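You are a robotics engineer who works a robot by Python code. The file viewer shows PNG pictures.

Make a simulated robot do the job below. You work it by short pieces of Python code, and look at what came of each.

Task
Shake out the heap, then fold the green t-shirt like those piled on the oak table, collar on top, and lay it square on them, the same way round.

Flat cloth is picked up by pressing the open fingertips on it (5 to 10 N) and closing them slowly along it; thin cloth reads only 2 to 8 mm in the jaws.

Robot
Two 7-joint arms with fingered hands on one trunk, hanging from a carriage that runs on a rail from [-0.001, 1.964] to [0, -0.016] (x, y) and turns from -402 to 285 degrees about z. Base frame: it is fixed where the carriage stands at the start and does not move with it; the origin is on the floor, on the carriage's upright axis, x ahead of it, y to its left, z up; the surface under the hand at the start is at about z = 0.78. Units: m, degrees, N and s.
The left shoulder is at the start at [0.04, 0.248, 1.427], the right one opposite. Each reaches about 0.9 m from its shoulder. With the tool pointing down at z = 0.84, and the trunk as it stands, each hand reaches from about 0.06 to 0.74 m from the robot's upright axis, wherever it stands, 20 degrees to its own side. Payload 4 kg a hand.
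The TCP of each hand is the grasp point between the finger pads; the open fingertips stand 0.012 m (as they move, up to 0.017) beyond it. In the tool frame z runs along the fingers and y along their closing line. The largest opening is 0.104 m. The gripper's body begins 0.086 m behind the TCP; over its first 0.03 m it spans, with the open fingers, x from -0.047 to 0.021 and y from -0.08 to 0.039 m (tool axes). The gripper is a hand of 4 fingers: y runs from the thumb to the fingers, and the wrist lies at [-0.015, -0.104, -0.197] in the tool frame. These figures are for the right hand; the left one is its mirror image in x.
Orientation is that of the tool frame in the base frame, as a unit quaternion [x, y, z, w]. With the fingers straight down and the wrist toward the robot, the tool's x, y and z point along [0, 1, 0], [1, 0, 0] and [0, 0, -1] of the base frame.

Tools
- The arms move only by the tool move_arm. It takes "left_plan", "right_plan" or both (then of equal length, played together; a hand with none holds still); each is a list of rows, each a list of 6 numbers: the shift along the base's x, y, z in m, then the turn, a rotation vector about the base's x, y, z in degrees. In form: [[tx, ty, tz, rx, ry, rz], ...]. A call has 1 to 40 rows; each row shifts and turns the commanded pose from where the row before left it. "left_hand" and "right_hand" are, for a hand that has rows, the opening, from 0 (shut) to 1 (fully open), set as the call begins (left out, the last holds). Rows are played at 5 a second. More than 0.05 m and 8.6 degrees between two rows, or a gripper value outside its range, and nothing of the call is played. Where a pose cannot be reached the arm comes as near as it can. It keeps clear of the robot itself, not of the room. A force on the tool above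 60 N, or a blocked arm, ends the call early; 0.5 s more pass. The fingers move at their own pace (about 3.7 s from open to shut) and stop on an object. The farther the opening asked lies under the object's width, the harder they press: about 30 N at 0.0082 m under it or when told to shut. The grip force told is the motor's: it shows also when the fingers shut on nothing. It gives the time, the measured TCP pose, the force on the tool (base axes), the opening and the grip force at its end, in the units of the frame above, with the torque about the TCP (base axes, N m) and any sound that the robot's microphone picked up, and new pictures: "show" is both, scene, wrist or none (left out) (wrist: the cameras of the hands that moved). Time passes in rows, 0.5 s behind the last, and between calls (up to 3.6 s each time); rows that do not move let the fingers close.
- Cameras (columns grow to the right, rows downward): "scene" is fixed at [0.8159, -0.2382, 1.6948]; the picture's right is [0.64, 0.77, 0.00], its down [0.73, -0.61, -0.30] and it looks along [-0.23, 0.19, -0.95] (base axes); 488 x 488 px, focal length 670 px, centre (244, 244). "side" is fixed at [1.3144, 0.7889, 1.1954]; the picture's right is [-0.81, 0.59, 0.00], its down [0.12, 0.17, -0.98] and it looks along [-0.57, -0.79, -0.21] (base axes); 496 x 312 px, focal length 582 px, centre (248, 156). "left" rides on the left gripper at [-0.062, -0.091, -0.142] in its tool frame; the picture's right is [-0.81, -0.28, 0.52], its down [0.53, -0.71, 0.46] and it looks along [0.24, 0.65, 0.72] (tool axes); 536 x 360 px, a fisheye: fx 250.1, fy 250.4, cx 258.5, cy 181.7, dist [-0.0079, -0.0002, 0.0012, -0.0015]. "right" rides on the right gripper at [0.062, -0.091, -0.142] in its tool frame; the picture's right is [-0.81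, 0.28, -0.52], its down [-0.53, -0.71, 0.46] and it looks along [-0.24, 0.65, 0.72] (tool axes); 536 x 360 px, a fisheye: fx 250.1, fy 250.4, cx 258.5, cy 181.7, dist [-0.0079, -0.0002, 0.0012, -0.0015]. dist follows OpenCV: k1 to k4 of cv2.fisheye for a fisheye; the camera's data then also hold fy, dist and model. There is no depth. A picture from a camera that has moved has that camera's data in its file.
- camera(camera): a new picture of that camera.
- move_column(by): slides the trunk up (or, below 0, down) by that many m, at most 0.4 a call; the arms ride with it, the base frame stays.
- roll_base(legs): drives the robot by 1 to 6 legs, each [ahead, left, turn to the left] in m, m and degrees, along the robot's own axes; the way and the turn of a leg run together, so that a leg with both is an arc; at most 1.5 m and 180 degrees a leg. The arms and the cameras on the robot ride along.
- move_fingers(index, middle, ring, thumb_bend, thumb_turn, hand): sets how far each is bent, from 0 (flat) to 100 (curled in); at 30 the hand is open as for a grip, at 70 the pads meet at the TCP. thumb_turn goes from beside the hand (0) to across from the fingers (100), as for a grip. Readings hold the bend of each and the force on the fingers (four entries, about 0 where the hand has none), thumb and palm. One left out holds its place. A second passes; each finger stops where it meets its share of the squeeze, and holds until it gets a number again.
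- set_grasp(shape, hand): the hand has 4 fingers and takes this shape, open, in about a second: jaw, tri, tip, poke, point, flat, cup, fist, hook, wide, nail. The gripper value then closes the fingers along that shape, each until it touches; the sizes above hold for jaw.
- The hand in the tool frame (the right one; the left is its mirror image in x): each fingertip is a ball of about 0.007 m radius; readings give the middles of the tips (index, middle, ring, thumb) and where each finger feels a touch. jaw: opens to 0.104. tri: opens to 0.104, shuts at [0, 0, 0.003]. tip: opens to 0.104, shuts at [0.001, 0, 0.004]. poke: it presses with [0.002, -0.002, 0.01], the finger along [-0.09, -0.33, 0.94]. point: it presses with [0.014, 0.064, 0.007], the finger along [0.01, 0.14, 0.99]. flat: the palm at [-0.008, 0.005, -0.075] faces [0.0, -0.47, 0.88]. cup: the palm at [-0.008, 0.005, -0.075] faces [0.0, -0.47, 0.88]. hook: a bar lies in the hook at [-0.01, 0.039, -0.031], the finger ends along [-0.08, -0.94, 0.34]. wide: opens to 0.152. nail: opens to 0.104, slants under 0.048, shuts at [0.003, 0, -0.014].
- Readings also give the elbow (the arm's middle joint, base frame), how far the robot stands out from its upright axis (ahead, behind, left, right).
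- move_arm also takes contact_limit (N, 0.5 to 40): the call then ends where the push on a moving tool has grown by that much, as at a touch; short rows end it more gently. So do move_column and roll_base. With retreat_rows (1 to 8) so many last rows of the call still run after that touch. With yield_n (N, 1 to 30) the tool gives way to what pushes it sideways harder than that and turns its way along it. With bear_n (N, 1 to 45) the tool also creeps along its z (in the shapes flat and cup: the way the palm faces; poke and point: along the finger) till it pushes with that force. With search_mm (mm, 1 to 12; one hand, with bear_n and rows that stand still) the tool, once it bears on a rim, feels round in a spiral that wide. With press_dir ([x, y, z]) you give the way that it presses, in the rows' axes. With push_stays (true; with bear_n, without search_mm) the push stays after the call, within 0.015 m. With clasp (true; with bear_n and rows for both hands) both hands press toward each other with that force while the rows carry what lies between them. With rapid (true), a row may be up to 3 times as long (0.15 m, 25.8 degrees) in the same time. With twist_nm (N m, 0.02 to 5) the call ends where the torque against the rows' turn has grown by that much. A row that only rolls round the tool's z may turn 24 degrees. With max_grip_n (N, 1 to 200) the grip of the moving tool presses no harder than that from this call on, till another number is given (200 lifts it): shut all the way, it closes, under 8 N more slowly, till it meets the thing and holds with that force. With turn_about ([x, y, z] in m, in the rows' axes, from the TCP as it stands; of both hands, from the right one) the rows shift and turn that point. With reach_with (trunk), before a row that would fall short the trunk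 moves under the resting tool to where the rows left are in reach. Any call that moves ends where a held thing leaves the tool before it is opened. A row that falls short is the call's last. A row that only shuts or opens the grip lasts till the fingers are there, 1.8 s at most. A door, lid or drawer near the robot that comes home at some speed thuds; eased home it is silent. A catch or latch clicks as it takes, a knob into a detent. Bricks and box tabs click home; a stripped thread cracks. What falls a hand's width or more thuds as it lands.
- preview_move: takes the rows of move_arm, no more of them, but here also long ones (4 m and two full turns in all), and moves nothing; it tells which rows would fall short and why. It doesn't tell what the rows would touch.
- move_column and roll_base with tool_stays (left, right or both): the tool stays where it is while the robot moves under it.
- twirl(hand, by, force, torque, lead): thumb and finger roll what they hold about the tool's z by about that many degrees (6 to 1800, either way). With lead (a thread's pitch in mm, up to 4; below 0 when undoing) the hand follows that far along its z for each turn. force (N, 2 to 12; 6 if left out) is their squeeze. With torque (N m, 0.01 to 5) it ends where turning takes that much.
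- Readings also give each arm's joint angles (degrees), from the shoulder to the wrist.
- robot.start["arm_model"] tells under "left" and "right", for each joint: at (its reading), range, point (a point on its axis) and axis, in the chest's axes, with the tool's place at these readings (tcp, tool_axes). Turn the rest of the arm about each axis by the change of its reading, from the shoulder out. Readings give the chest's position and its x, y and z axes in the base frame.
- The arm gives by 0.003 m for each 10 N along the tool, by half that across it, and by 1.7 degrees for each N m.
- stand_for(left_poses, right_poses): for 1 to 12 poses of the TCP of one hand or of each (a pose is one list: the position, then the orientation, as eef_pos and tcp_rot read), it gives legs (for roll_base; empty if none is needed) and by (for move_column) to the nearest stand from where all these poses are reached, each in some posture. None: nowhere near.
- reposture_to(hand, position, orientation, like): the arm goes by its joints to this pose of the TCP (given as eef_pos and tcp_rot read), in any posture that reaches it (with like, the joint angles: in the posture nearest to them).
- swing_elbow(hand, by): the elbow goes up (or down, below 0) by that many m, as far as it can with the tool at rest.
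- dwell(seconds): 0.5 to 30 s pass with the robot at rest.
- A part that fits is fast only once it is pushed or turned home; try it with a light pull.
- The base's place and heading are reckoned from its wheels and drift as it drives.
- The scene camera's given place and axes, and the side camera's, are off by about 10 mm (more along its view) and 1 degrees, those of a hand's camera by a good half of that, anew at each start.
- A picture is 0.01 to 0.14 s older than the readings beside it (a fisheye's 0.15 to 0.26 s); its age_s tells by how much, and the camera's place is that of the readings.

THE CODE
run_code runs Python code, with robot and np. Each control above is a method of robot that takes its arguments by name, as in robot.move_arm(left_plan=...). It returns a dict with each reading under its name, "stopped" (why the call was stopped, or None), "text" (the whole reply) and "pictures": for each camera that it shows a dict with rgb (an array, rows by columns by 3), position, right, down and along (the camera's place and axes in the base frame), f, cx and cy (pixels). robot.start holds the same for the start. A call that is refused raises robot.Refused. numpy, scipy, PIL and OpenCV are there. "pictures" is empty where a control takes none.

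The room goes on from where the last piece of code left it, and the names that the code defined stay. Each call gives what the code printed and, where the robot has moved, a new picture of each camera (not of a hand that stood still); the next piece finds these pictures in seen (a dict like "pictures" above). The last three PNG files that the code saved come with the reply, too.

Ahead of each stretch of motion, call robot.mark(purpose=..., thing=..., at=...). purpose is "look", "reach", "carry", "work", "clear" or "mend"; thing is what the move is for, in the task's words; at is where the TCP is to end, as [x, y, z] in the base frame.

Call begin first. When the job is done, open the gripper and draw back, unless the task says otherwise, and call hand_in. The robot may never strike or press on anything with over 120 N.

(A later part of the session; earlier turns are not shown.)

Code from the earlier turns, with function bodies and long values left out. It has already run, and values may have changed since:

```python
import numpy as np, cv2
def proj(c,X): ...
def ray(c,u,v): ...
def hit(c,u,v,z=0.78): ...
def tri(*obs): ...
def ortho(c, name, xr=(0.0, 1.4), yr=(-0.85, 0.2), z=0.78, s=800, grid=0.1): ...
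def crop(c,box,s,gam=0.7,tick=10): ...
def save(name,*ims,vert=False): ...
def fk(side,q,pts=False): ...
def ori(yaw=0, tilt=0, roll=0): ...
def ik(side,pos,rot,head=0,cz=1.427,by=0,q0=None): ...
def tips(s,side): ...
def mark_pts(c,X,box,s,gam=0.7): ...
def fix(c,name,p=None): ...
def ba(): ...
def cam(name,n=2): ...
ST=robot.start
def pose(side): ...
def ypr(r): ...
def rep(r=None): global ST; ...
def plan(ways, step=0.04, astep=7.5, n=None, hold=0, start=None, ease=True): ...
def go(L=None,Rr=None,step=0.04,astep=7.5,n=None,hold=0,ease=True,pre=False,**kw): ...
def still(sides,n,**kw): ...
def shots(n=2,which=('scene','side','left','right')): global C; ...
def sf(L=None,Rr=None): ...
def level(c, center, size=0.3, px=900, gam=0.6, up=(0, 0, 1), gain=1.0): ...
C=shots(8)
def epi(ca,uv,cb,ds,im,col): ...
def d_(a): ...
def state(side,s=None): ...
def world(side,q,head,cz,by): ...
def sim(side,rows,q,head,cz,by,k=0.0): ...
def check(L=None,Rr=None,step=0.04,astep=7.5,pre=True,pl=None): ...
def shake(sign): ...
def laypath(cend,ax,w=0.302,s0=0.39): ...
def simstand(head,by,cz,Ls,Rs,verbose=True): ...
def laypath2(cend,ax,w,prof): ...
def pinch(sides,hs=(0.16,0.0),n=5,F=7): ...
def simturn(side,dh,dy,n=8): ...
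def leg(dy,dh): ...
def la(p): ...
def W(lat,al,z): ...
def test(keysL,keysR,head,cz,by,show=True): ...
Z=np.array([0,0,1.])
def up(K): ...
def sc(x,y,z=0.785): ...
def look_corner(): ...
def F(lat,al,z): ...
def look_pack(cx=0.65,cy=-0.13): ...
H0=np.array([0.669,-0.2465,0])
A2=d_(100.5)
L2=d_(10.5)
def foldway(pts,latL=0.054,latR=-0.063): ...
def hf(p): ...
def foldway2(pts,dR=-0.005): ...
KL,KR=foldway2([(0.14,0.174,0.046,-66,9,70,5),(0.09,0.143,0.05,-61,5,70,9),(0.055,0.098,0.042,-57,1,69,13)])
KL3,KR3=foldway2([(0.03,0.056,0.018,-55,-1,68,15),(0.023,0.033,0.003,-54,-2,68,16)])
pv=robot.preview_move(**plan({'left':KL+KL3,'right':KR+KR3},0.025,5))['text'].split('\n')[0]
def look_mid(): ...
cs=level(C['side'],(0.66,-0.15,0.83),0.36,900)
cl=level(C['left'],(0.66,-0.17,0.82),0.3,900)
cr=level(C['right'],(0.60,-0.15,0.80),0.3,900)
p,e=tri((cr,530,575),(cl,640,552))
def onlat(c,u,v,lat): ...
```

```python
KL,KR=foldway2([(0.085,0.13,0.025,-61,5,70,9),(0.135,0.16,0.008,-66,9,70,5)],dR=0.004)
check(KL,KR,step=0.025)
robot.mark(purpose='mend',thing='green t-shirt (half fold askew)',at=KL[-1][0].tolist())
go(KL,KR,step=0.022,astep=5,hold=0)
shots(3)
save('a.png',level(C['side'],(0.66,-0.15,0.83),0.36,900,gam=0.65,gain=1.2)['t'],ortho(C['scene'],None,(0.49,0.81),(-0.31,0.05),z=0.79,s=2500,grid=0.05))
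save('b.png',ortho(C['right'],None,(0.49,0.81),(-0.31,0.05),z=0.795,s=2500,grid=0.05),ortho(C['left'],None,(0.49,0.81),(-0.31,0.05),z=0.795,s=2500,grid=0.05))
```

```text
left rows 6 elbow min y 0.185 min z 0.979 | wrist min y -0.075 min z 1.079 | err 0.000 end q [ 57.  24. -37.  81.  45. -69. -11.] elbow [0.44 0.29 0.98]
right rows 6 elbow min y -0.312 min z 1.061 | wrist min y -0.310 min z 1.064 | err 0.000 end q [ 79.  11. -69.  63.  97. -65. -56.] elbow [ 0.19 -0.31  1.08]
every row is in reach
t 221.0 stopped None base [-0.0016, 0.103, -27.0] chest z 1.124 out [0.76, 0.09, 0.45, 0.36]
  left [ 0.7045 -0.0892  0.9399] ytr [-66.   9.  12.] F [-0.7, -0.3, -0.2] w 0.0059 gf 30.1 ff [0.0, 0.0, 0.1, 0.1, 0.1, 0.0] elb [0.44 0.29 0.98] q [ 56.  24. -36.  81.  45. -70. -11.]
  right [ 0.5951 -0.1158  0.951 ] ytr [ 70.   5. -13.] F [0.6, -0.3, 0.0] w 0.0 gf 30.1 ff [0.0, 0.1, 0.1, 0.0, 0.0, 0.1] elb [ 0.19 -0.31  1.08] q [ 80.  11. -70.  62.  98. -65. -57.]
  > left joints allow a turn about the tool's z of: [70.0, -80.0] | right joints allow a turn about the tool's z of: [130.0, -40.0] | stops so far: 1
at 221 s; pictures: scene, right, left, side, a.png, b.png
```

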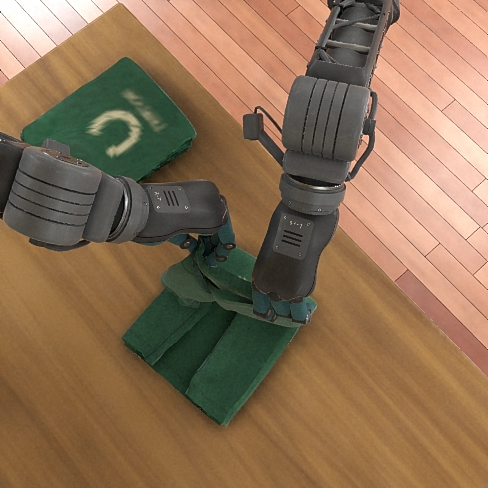

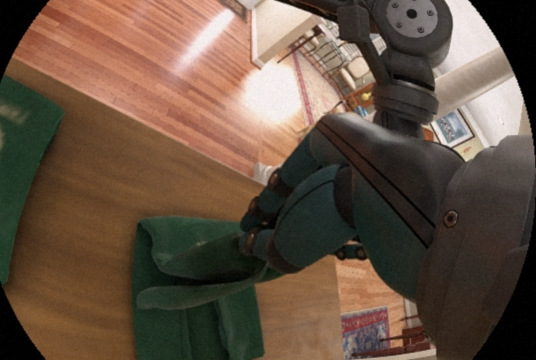

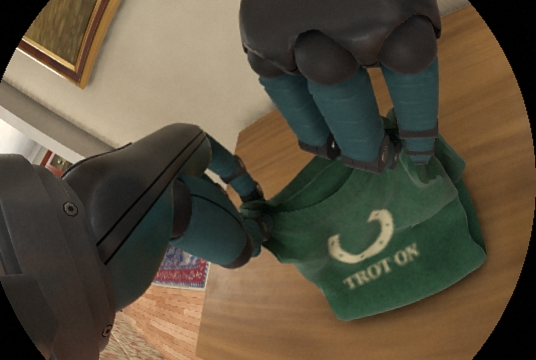

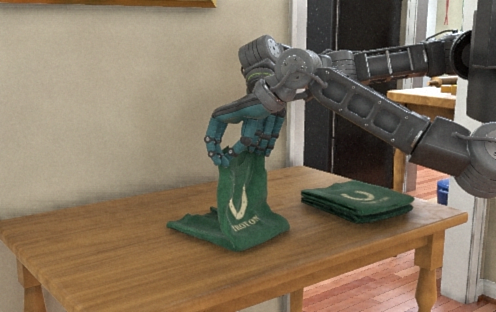

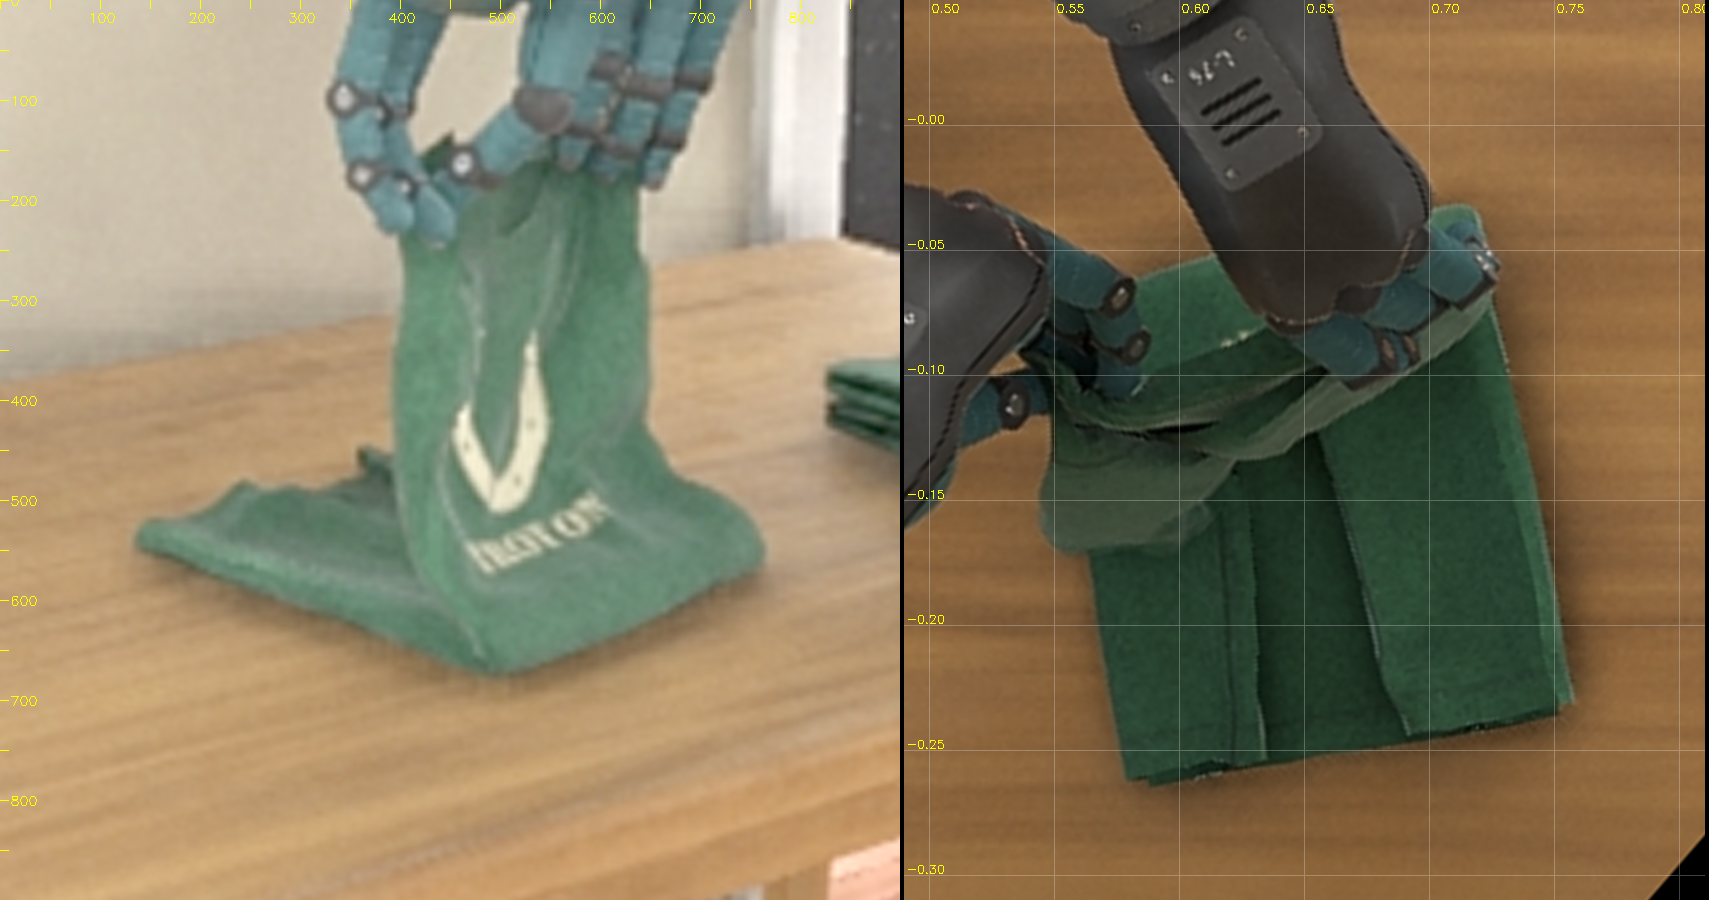

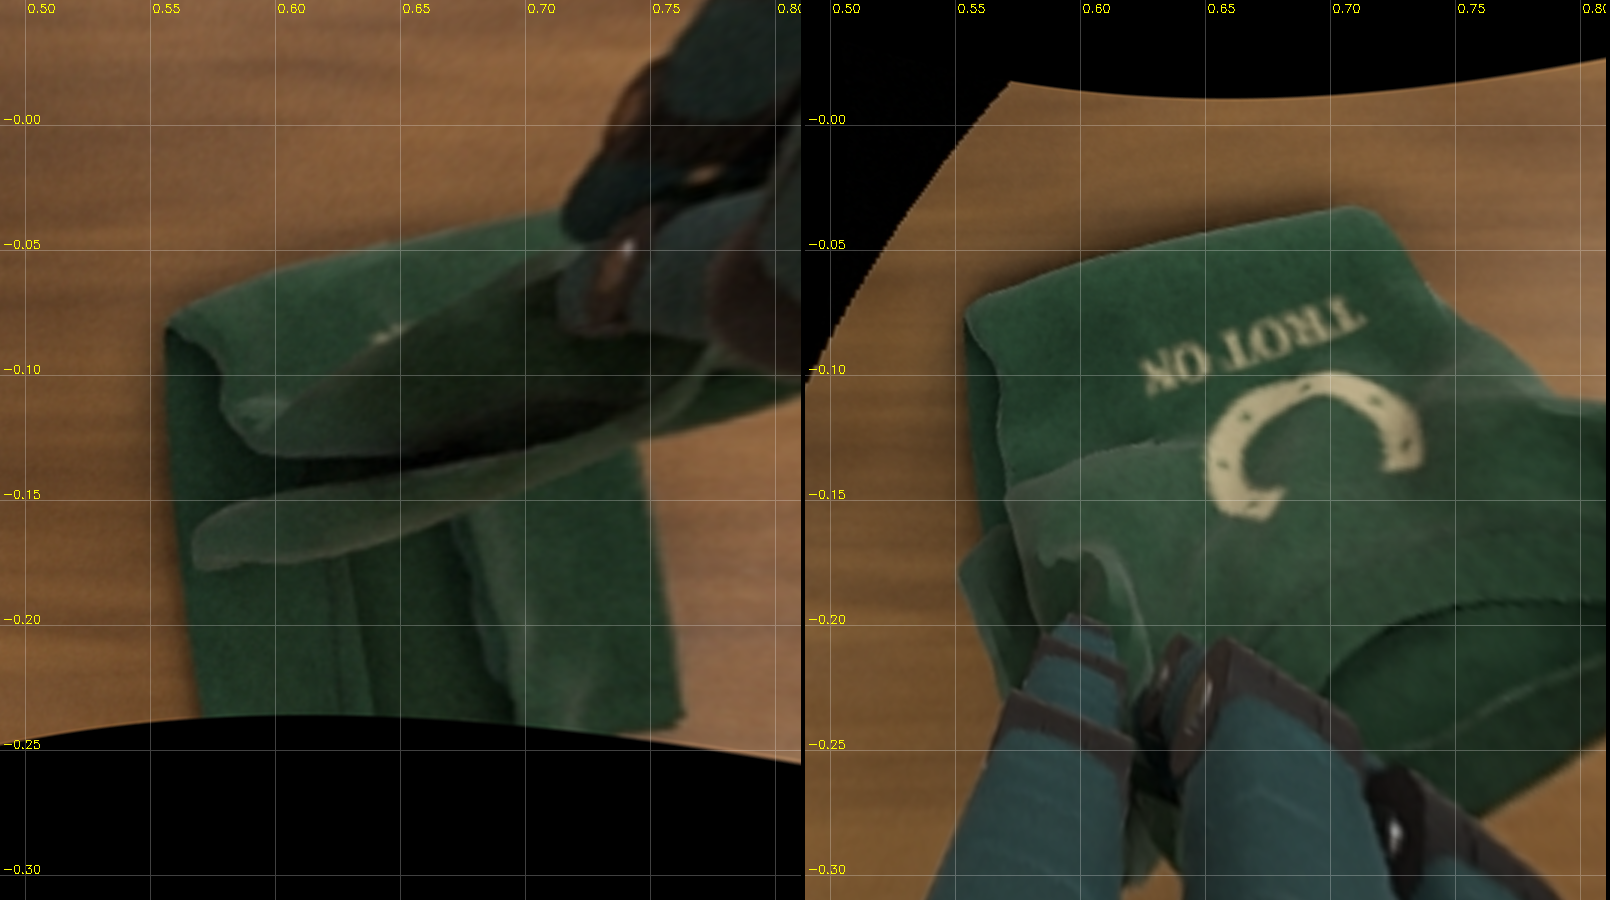

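```python
KL,_=foldway([(0.102,0.128,0.024,-62,5,70,9),(0.07,0.088,0.028,-58,1,69,13),(0.048,0.055,0.021,-55,-2,68,15),(0.036,0.034,0.013,-54,-3,68,16)])
_,KR=foldway([(0.102,0.128,0.024,-62,5,70,9),(0.066,0.088,0.028,-58,1,69,13),(0.04,0.055,0.021,-55,-2,68,15),(0.025,0.034,0.012,-54,-3,68,16)])
check(KL,KR,step=0.025)
robot.mark(purpose='work',thing='green t-shirt (half fold)',at=KL[-1][0].tolist())
go(KL,KR,step=0.02,astep=5,hold=1)
shots(3)
save('a.png',level(C['side'],(0.66,-0.15,0.81),0.36,900,gam=0.65,gain=1.2)['t'],ortho(C['scene'],None,(0.49,0.81),(-0.31,0.05),z=0.79,s=2500,grid=0.05))
save('b.png',ortho(C['right'],None,(0.49,0.81),(-0.31,0.05),z=0.795,s=2500,grid=0.05),ortho(C['left'],None,(0.49,0.81),(-0.31,0.05),z=0.795,s=2500,grid=0.05))
print(tips(ST,'left').round(3),tips(ST,'right').round(3))
```

```text
left rows 8 elbow min y 0.135 min z 0.980 | wrist min y -0.123 min z 1.018 | err 0.000 end q [ 69.  -2. -45.  31.  32. -57.  -5.] elbow [0.41 0.13 1.03]
right rows 8 elbow min y -0.310 min z 1.023 | wrist min y -0.357 min z 0.984 | err 0.000 end q [ 69.   8. -60.  33. 109. -65. -91.] elbow [ 0.19 -0.29  1.02]
every row is in reach
t 223.9 stopped None base [-0.0016, 0.103, -27.0] chest z 1.124 out [0.83, 0.09, 0.32, 0.34]
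  left [ 0.7257 -0.1866  0.817 ] ytr [-54.  -3.  12.] F [-0.9, -0.1, 0.4] w 0.0059 gf 30.2 ff [0.1, 0.0, 0.0, 0.0, 0.1, 0.0] elb [0.41 0.13 1.03] q [ 70.  -3. -44.  30.  32. -57.  -6.]
  right [ 0.6186 -0.2269  0.8252] ytr [ 68.  16. -13.] F [1.2, 0.2, -0.3] w 0.0 gf 29.7 ff [0.0, 0.1, 0.0, 0.0, 0.1, 0.0] elb [ 0.19 -0.29  1.02] q [ 69.   7. -58.  32. 106. -66. -91.]
  > left joints allow a turn about the tool's z of: [10.0, -40.0] | right joints allow a turn about the tool's z of: [40.0, 0.0] | stops so far: 1
[[ 0.733 -0.206  0.811]
 [ 0.731 -0.174  0.818]
 [ 0.75  -0.173  0.823]
 [ 0.724 -0.195  0.82 ]] [[ 0.614 -0.223  0.821]
 [ 0.629 -0.232  0.824]
 [ 0.644 -0.237  0.832]
 [ 0.614 -0.238  0.82 ]]
at 225 s; pictures: scene, right, left, side, a.png, b.png
```

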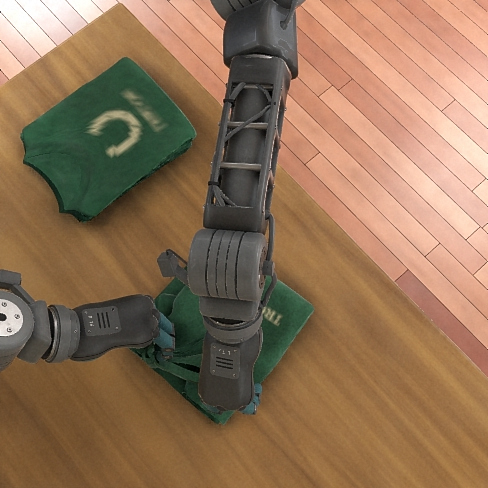

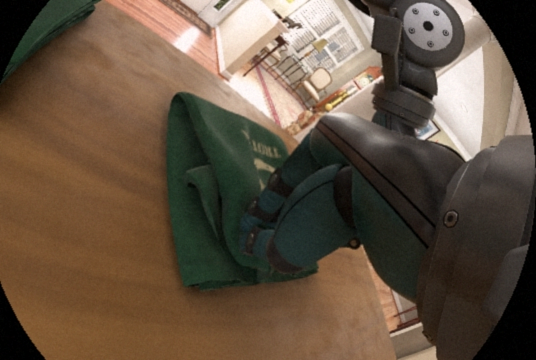

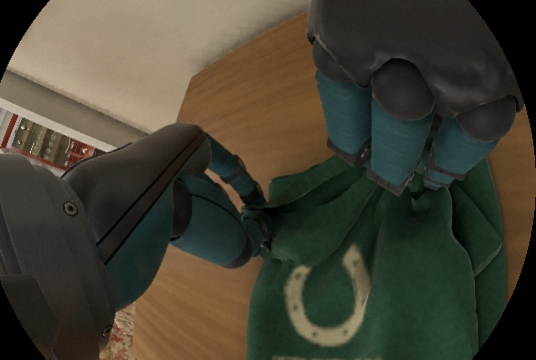

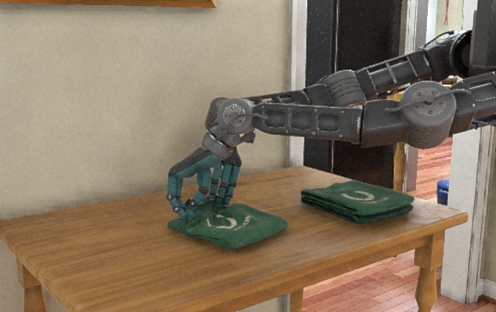

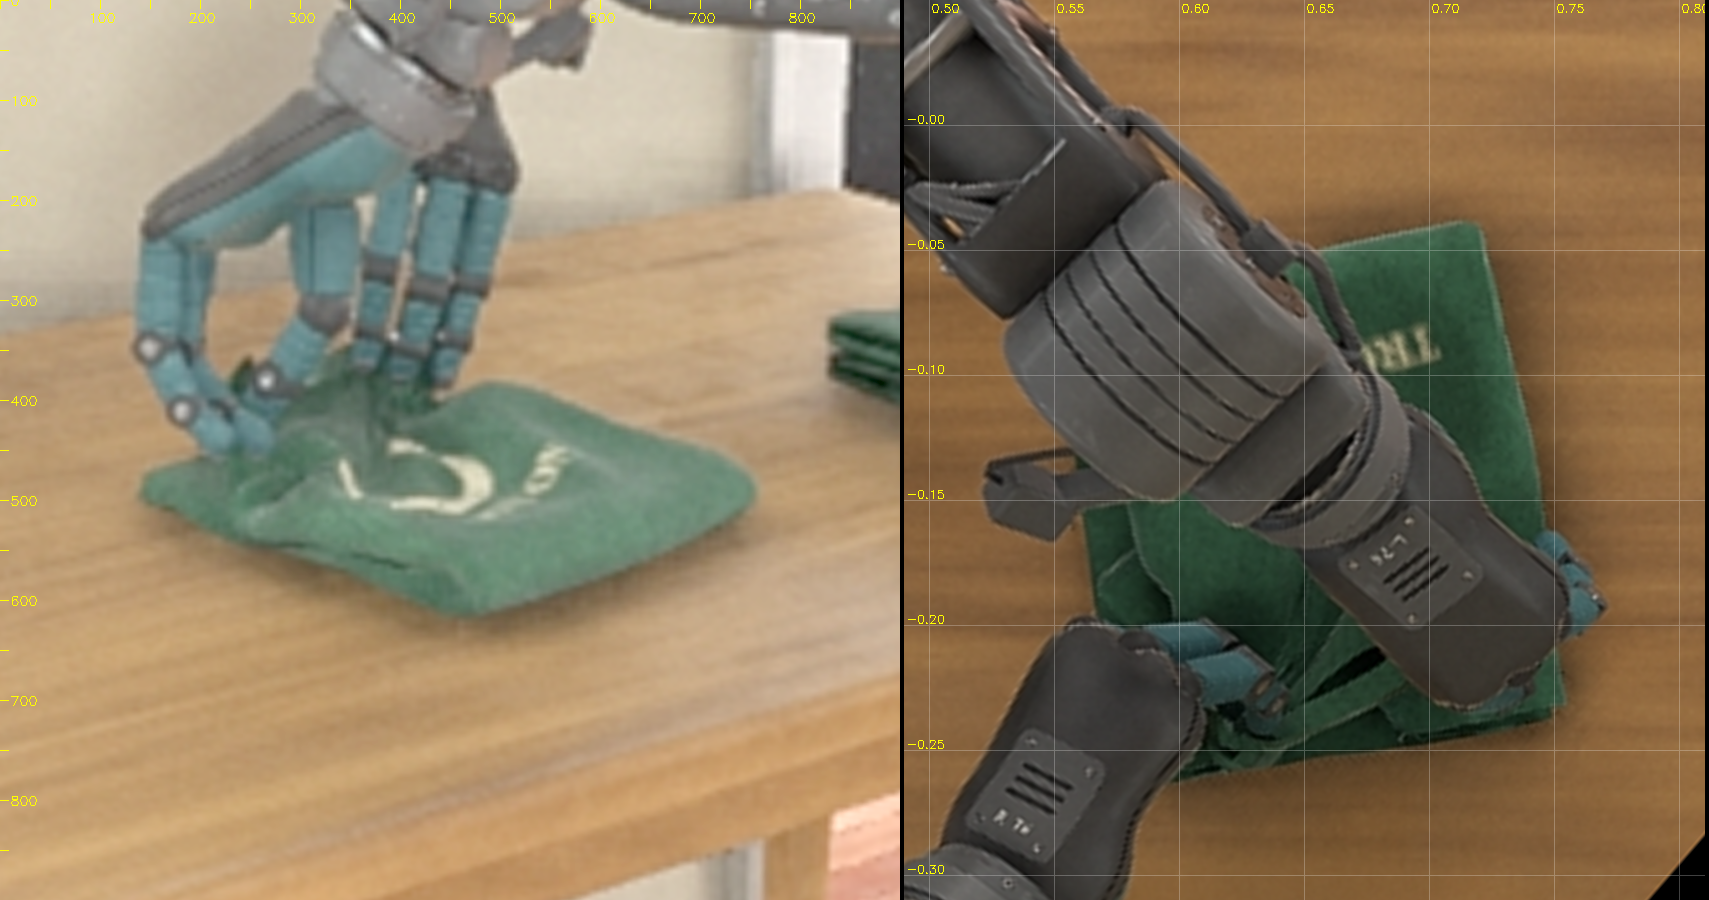

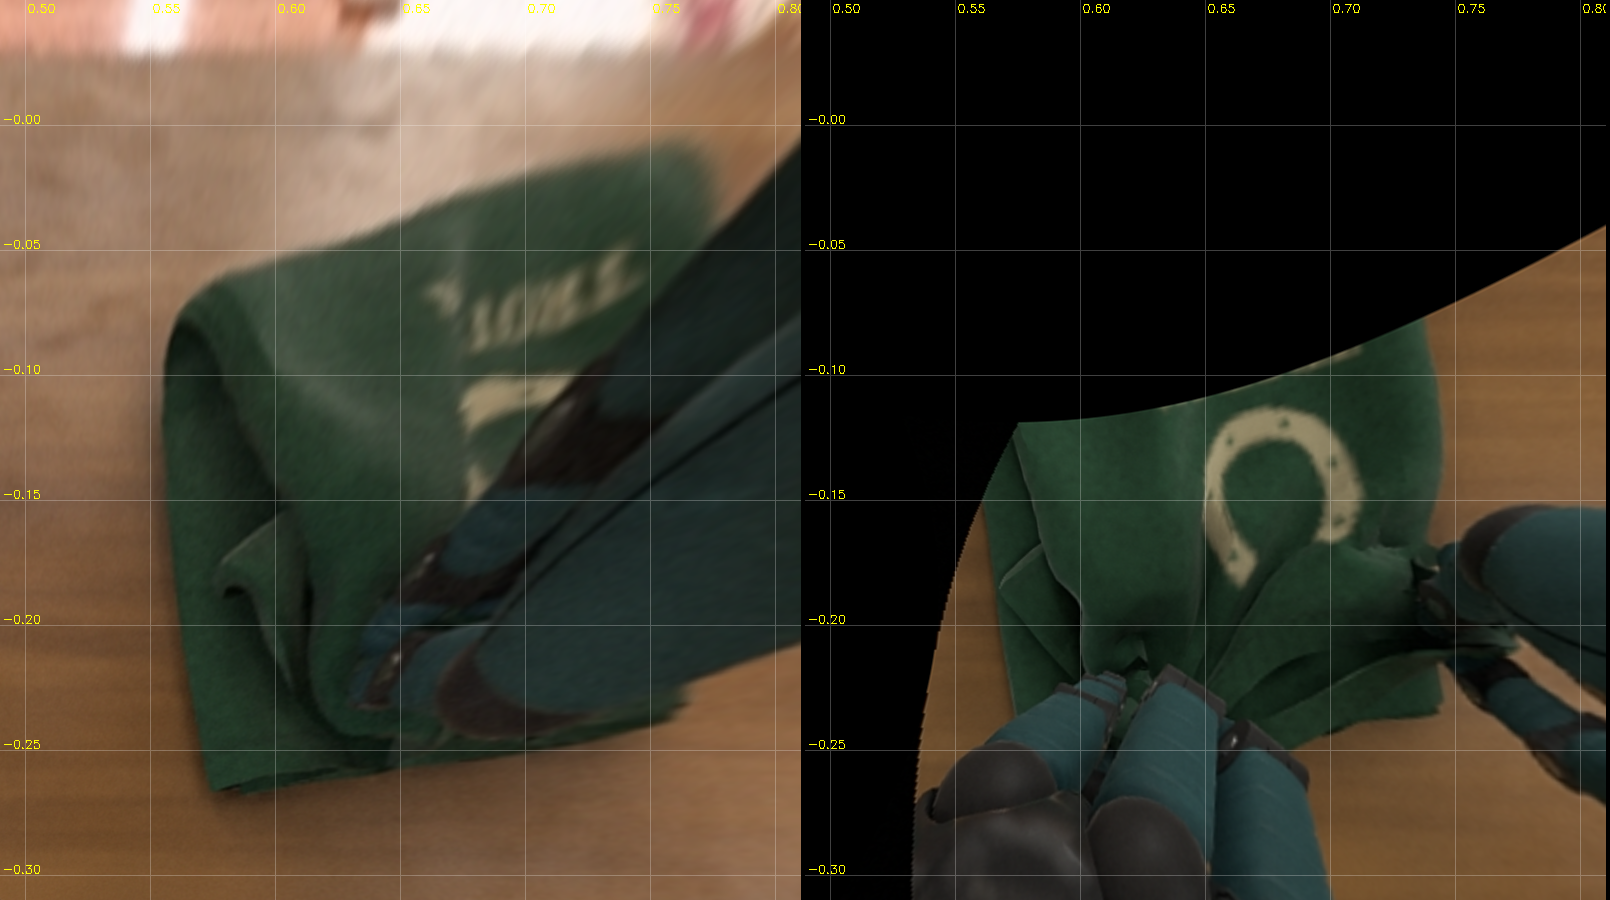

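```python
H0=np.array([0.6655,-0.2485,0]); A2=d_(100.5); L2=d_(10.5)
print(hf((0.574,-0.266,0.79)),hf((0.754,-0.232,0.79)))
qL0=state('left')[0]; qR0=state('right')[0]
KLp=[(F(0.071,0.018,0.79),ori(-58,-2,10)),(F(0.071,0.018,0.79),ori(-65,-2,10))]; KRp=[(F(-0.058,0.018,0.798),ori(68,8,-10)),(F(-0.058,0.018,0.798),ori(78,8,-10))]
for head,by,cz in ((-27,0.05,1.124),(-27,0.02,1.124),(-24,0.02,1.124),(-27,0.05,1.08)):
    print(head,by,cz); test(KLp,KRp,head,cz,by,True)
print(simturn('right',0,-0.07)); print(simturn('left',0,-0.07))
```

```text
[-0.093 -0.001  0.79 ] [0.09 0.   0.79]
-27 0.05 1.124
   left [ 0.73 -0.22  0.79] 0.0 0.0 [ 65.   1. -43.  33.  36. -55. -13.] [0.41 0.1  1.01]
   left [ 0.73 -0.22  0.79] 0.0 0.0 [ 66.   1. -41.  31.  41. -54. -24.] [0.41 0.1  1.01]
   right [ 0.61 -0.24  0.8 ] 0.0 0.0 [ 68.   8. -65.  42. 100. -63. -79.] [ 0.19 -0.34  1.01]
   right [ 0.61 -0.24  0.8 ] 0.0 0.0 [ 72.  -2. -62.  21. 104. -73. -97.] [ 0.22 -0.3   1.04]
-27 0.02 1.124
   left [ 0.73 -0.22  0.79] 0.0 0.0 [ 61.   8. -43.  45.  36. -59. -11.] [0.42 0.11 0.98]
   left [ 0.73 -0.22  0.79] 0.0 0.0 [ 61.   8. -42.  43.  42. -58. -21.] [0.42 0.11 0.99]
   right [ 0.61 -0.24  0.8 ] 0.0 0.0 [ 67.   8. -66.  46.  98. -61. -75.] [ 0.19 -0.37  1.01]
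   right [ 0.61 -0.24  0.8 ] 0.0 0.0 [ 70.   0. -63.  30. 102. -70. -91.] [ 0.21 -0.34  1.03]
-24 0.02 1.124
   left [ 0.73 -0.22  0.79] 0.0 0.0 [ 64.   2. -43.  37.  37. -56. -14.] [0.41 0.1  1.  ]
   left [ 0.73 -0.22  0.79] 0.0 0.0 [ 65.   2. -42.  35.  42. -56. -25.] [0.41 0.1  1.01]
   right [ 0.61 -0.24  0.8 ] 0.0 0.0 [ 65.  14. -65.  52.  98. -60. -72.] [ 0.19 -0.39  1.  ]
   right [ 0.61 -0.24  0.8 ] 0.0 0.0 [ 68.   8. -63.  40. 102. -69. -86.] [ 0.21 -0.36  1.01]
-27 0.05 1.08
   left [ 0.73 -0.22  0.79] 0.0 0.0 [ 67.   3. -42.  39.  36. -61. -11.] [0.42 0.11 0.97]
   left [ 0.73 -0.22  0.79] 0.0 0.0 [ 67.   3. -41.  37.  41. -60. -21.] [0.42 0.11 0.98]
   right [ 0.61 -0.24  0.8 ] 0.0 0.0 [ 70.  10. -64.  47. 100. -65. -74.] [ 0.19 -0.36  0.98]
   right [ 0.61 -0.24  0.8 ] 0.0 0.0 [ 73.   3. -62.  31. 103. -75. -90.] [ 0.21 -0.32  1.  ]
([array([ 0.19 , -0.3  ,  1.019]), array([ 0.188, -0.309,  1.016]), array([ 0.187, -0.318,  1.014]), array([ 0.186, -0.327,  1.011]), array([ 0.185, -0.336,  1.009]), array([ 0.185, -0.344,  1.007]), array([ 0.185, -0.352,  1.006]), array([ 0.184, -0.36 ,  1.004])], array([ 66.,   8., -61.,  46., 103., -59., -80.]))
([array([0.413, 0.137, 1.021]), array([0.416, 0.14 , 1.012]), array([0.419, 0.142, 1.005]), array([0.421, 0.144, 0.999]), array([0.423, 0.145, 0.993]), array([0.424, 0.146, 0.988]), array([0.425, 0.146, 0.984]), array([0.426, 0.146, 0.98 ])], array([ 59.,  12., -43.,  56.,  33., -66.,  -3.]))
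at 225 s; pictures: none, as the robot has not moved
```

```python
tL=F(0.072,0.018,0.815); tR=F(-0.059,0.015,0.823)
robot.mark(purpose='reach',thing='green t-shirt (collar end with the hem, all layers)',at=F(0.072,0.018,0.79).tolist())
rep(robot.roll_base(legs=[leg(-0.068,0)],tool_stays='both'))
KL=[(tL,ori(-60,-2,10))]; KR=[(tR,ori(70,8,-10))]
check(KL,KR)
pl=plan({'left':KL,'right':KR},n=5); pl={k:[[0.]*6]*2+v+[[0.]*6] for k,v in pl.items()}
rep(robot.move_arm(**pl,left_hand=0.45,right_hand=0.45))
def look2():
    shots(3)
    save('a.png',level(C['side'],(0.67,-0.2,0.80),0.28,900,gam=0.65,gain=1.2)['t'],ortho(C['scene'],None,(0.53,0.81),(-0.31,-0.03),z=0.79,s=3200,grid=0.05))
    save('b.png',level(C['left'],(0.70,-0.22,0.795),0.2,900,gam=0.6,gain=1.3)['t'],level(C['right'],(0.61,-0.23,0.795),0.2,900,gam=0.6,gain=1.3)['t'])
    print([hf(t) for t in tips(ST,'left')],[hf(t) for t in tips(ST,'right')])
look2()
```

```text
t 227.2 stopped None base [0.0003, 0.0329, -27.4] chest z 1.124 out [0.8, 0.09, 0.38, 0.35]
  left [ 0.7275 -0.1856  0.8168] ytr [-54.  -3.  12.] F [-1.0, -0.4, 0.6] w 0.0059 gf 30.4 ff [0.0, 0.1, 0.0, 0.0, 0.1, 0.0] elb [0.43 0.15 0.98] q [ 61.  13. -47.  55.  35. -65.  -2.]
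  right [ 0.6197 -0.2258  0.8253] ytr [ 68.  16. -13.] F [1.3, 0.3, -0.4] w 0.0 gf 29.8 ff [0.1, 0.0, 0.0, 0.0, 0.1, 0.1] elb [ 0.18 -0.36  1.01] q [ 66.   8. -63.  46. 105. -58. -80.]
  > stops so far: 1
left rows 2 elbow min y 0.111 min z 0.994 | wrist min y -0.148 min z 1.015 | err 0.000 end q [ 65.   7. -46.  43.  40. -59. -12.] elbow [0.43 0.11 1.  ]
right rows 2 elbow min y -0.365 min z 1.016 | wrist min y -0.364 min z 0.995 | err 0.000 end q [ 70.   8. -67.  44. 102. -64. -78.] elbow [ 0.19 -0.37  1.02]
every row is in reach
t 230.2 stopped None base [0.0003, 0.0328, -27.4] chest z 1.124 out [0.84, 0.09, 0.35, 0.35]
  left [ 0.7328 -0.2178  0.8148] ytr [-60.  -2.  10.] F [-0.7, 0.6, 0.1] w 0.0477 gf 0.1 ff [0.1, 0.0, 0.1, 0.0, 0.0, 0.0] elb [0.43 0.11 1.  ] q [ 65.   7. -45.  42.  40. -60. -13.]
  right [ 0.6054 -0.2443  0.8227] ytr [ 70.   8. -10.] F [0.1, 0.1, -0.2] w 0.0468 gf 0.0 ff [0.0, 0.1, 0.1, 0.0, 0.0, 0.1] elb [ 0.19 -0.36  1.02] q [ 70.   8. -66.  44. 102. -64. -78.]
  > left joints allow a turn about the tool's z of: [20.0, -70.0] | right joints allow a turn about the tool's z of: [140.0, -10.0] | stops so far: 1
[array([ 0.077, -0.011,  0.808]), array([ 0.093, -0.007,  0.812]), array([ 0.109, -0.002,  0.819]), array([0.061, 0.048, 0.813])] [array([-0.048,  0.044,  0.822]), array([-0.033,  0.036,  0.824]), array([-0.021,  0.028,  0.832]), array([-0.074, -0.012,  0.815])]
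at 230 s; pictures: scene, right, left, side, a.png, b.png
```

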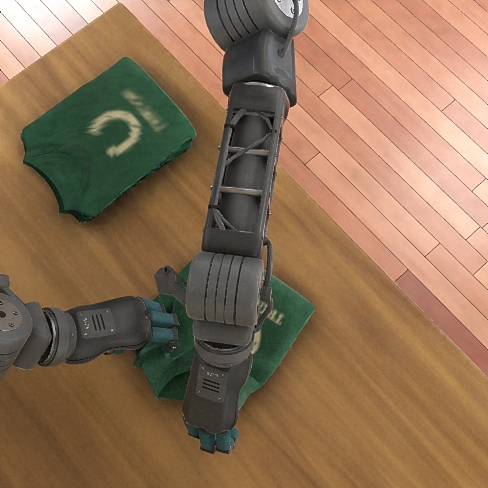

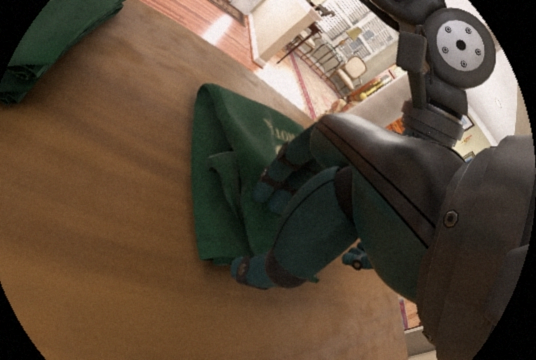

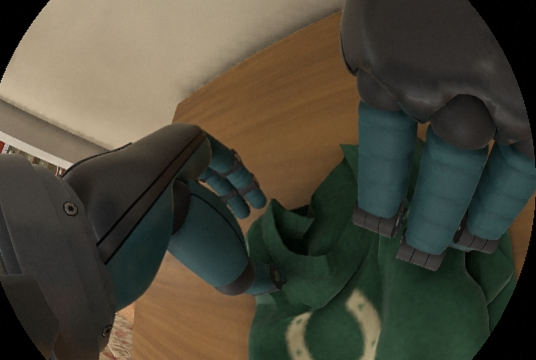

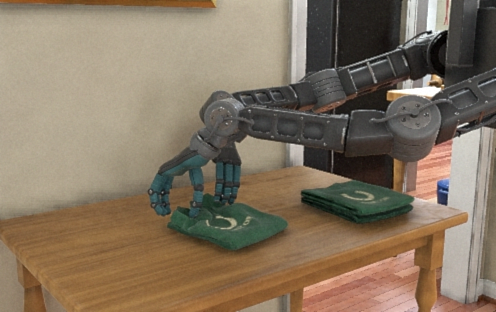

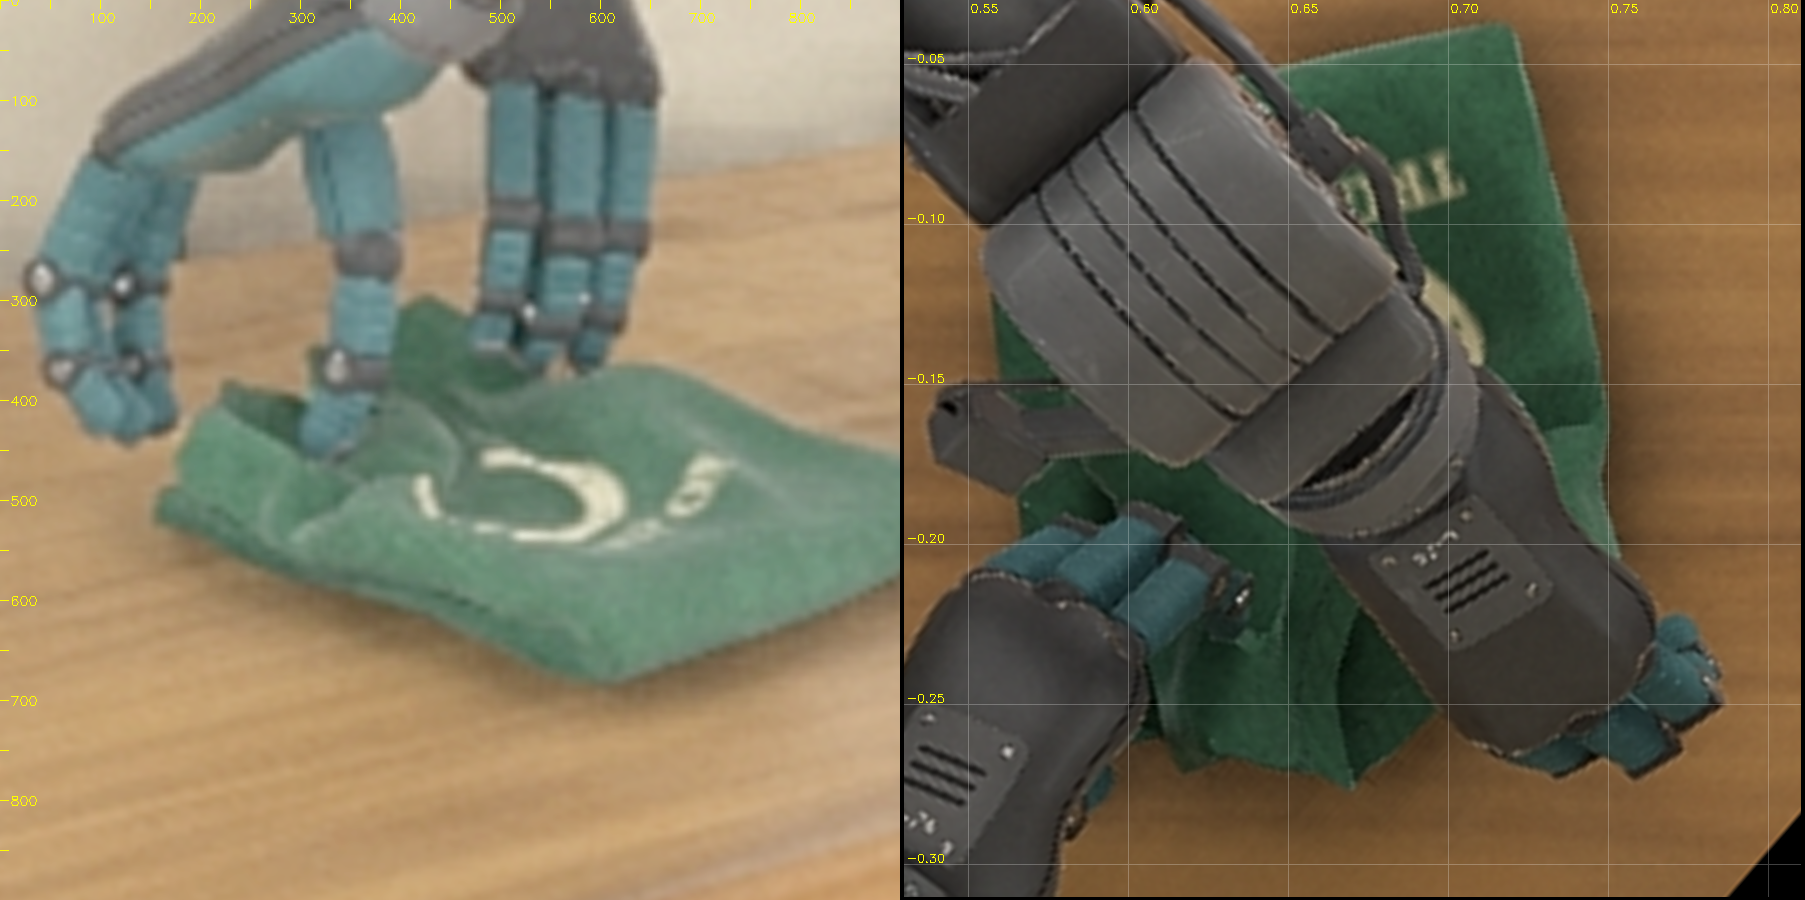

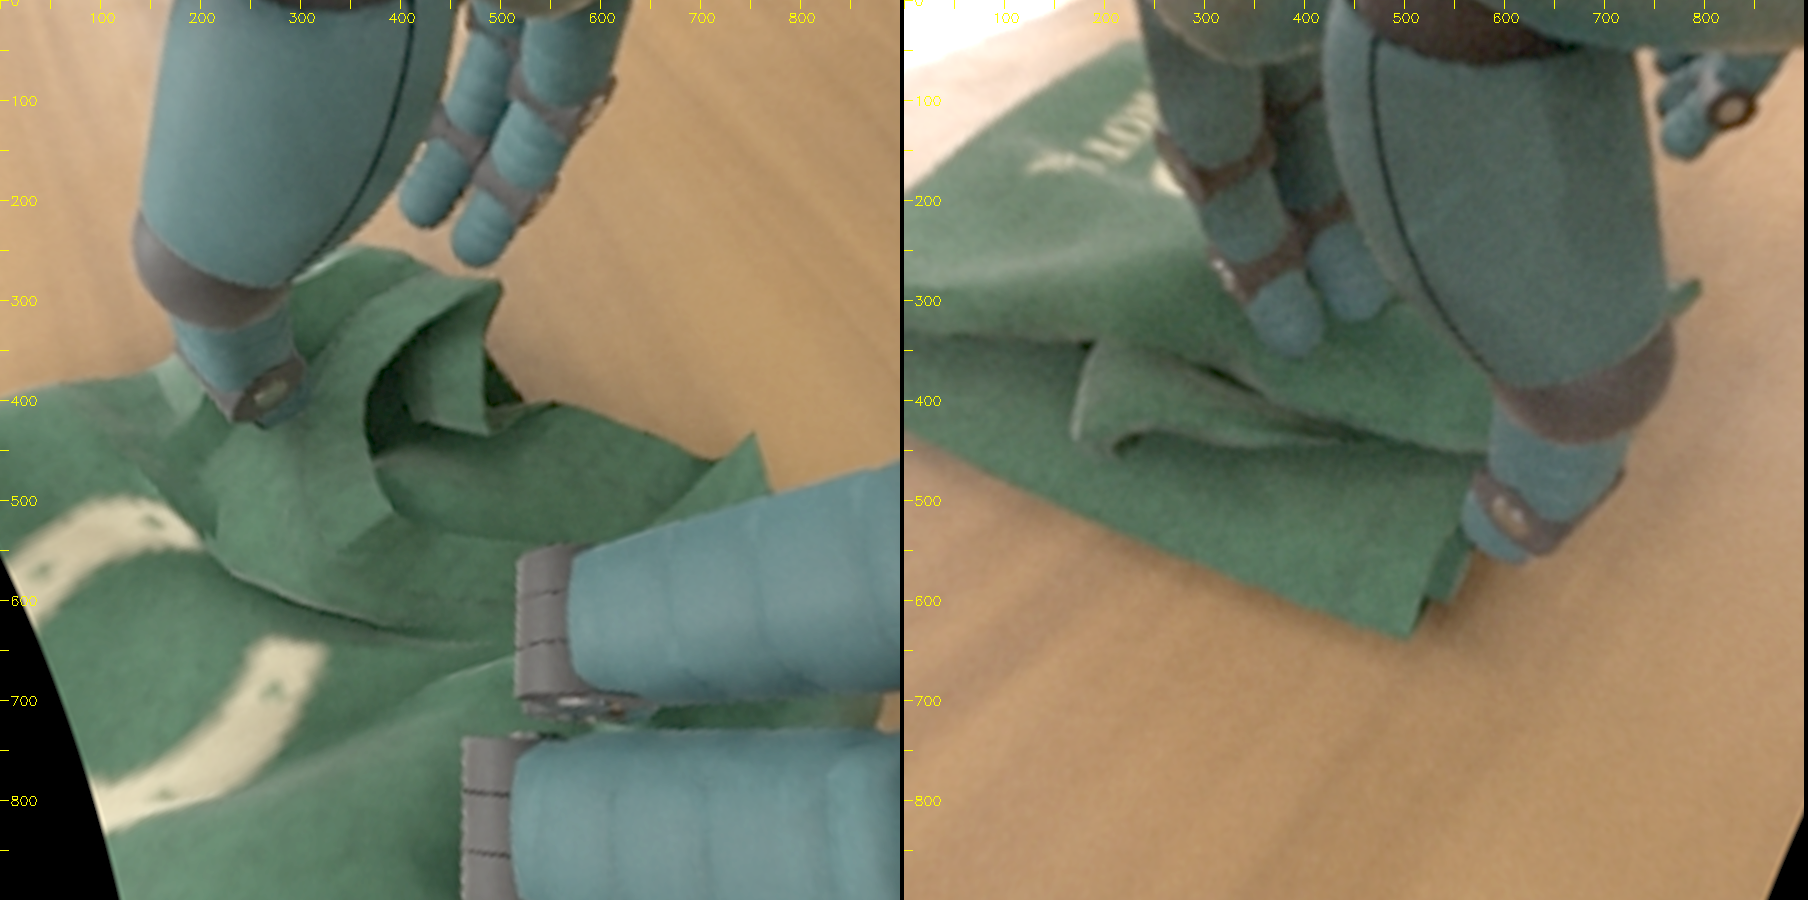

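```python
tL=F(0.070,0.016,0.797); tR=F(-0.055,0.014,0.805)
KL=[(tL+0.008*Z,ori(-62,-2,10)),(tL,None)]; KR=[(tR+0.010*Z,ori(75,8,-10)),(tR,None)]
check(KL,KR,step=0.006,astep=3)
robot.mark(purpose='reach',thing='green t-shirt (collar end with the hem, all layers)',at=F(0.070,0.016,0.79).tolist())
go(KL,KR,n=4,ease=False,left_hand=0.51,right_hand=0.53)
still(['left','right'],5,bear_n=7,press_dir=[0,0,-1])
print(ST.get('left_touches'),[k for k in ST if 'touch' in k or 'feel' in k])
look2()
```

```text
left rows 5 elbow min y 0.107 min z 1.001 | wrist min y -0.149 min z 0.998 | err 0.000 end q [ 64.   6. -45.  40.  42. -57. -16.] elbow [0.42 0.11 1.  ]
right rows 5 elbow min y -0.358 min z 1.026 | wrist min y -0.371 min z 0.986 | err 0.000 end q [ 71.   2. -65.  31. 104. -69. -90.] elbow [ 0.21 -0.33  1.03]
every row is in reach
t 231.5 stopped None base [0.0003, 0.0328, -27.4] chest z 1.124 out [0.84, 0.09, 0.34, 0.32]
  left [ 0.7319 -0.2198  0.7968] ytr [-62.  -2.  10.] F [-0.5, 0.1, 0.7] w 0.0524 gf 0.0 ff [0.0, 0.1, 0.0, 0.1, 0.0, 0.0] elb [0.42 0.11 1.  ] q [ 64.   6. -45.  41.  41. -57. -16.]
  right [ 0.6089 -0.2452  0.8051] ytr [ 75.   8. -10.] F [0.5, 0.2, 0.2] w 0.0549 gf 0.1 ff [0.0, 0.1, 0.1, 0.0, 0.0, 0.0] elb [ 0.21 -0.33  1.03] q [ 71.   2. -65.  31. 104. -69. -89.]
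  > left joints allow a turn about the tool's z of: [10.0, -70.0] | right joints allow a turn about the tool's z of: [140.0, 0.0] | stops so far: 1
t 233.1 stopped None base [0.0003, 0.0328, -27.4] chest z 1.124 out [0.84, 0.09, 0.34, 0.32]
  left [ 0.7324 -0.2207  0.7932] ytr [-62.  -2.  10.] F [-1.6, 0.3, 6.1] w 0.053 gf 0.1 ff [0.0, 0.0, 0.0, 0.1, 0.0, 0.1] elb [0.42 0.11 1.  ] q [ 64.   6. -45.  40.  41. -56. -16.]
  right [ 0.6093 -0.2453  0.8021] ytr [ 75.   8. -10.] F [-1.8, -0.4, 7.2] w 0.0558 gf 0.1 ff [0.0, 0.0, 0.0, 0.0, 6.0, 0.0] elb [ 0.21 -0.33  1.03] q [ 70.   2. -65.  31. 103. -69. -89.]
  > left joints allow a turn about the tool's z of: [10.0, -70.0] | right joints allow a turn about the tool's z of: [140.0, 0.0] | stops so far: 1
None ['right_touch']
[array([ 0.076, -0.017,  0.787]), array([ 0.092, -0.013,  0.79 ]), array([ 0.108, -0.009,  0.797]), array([0.062, 0.049, 0.791])] [array([-0.044,  0.047,  0.803]), array([-0.029,  0.039,  0.806]), array([-0.017,  0.033,  0.812]), array([-0.07 , -0.019,  0.794])]
at 234 s; pictures: scene, right, left, side, a.png, b.png
```

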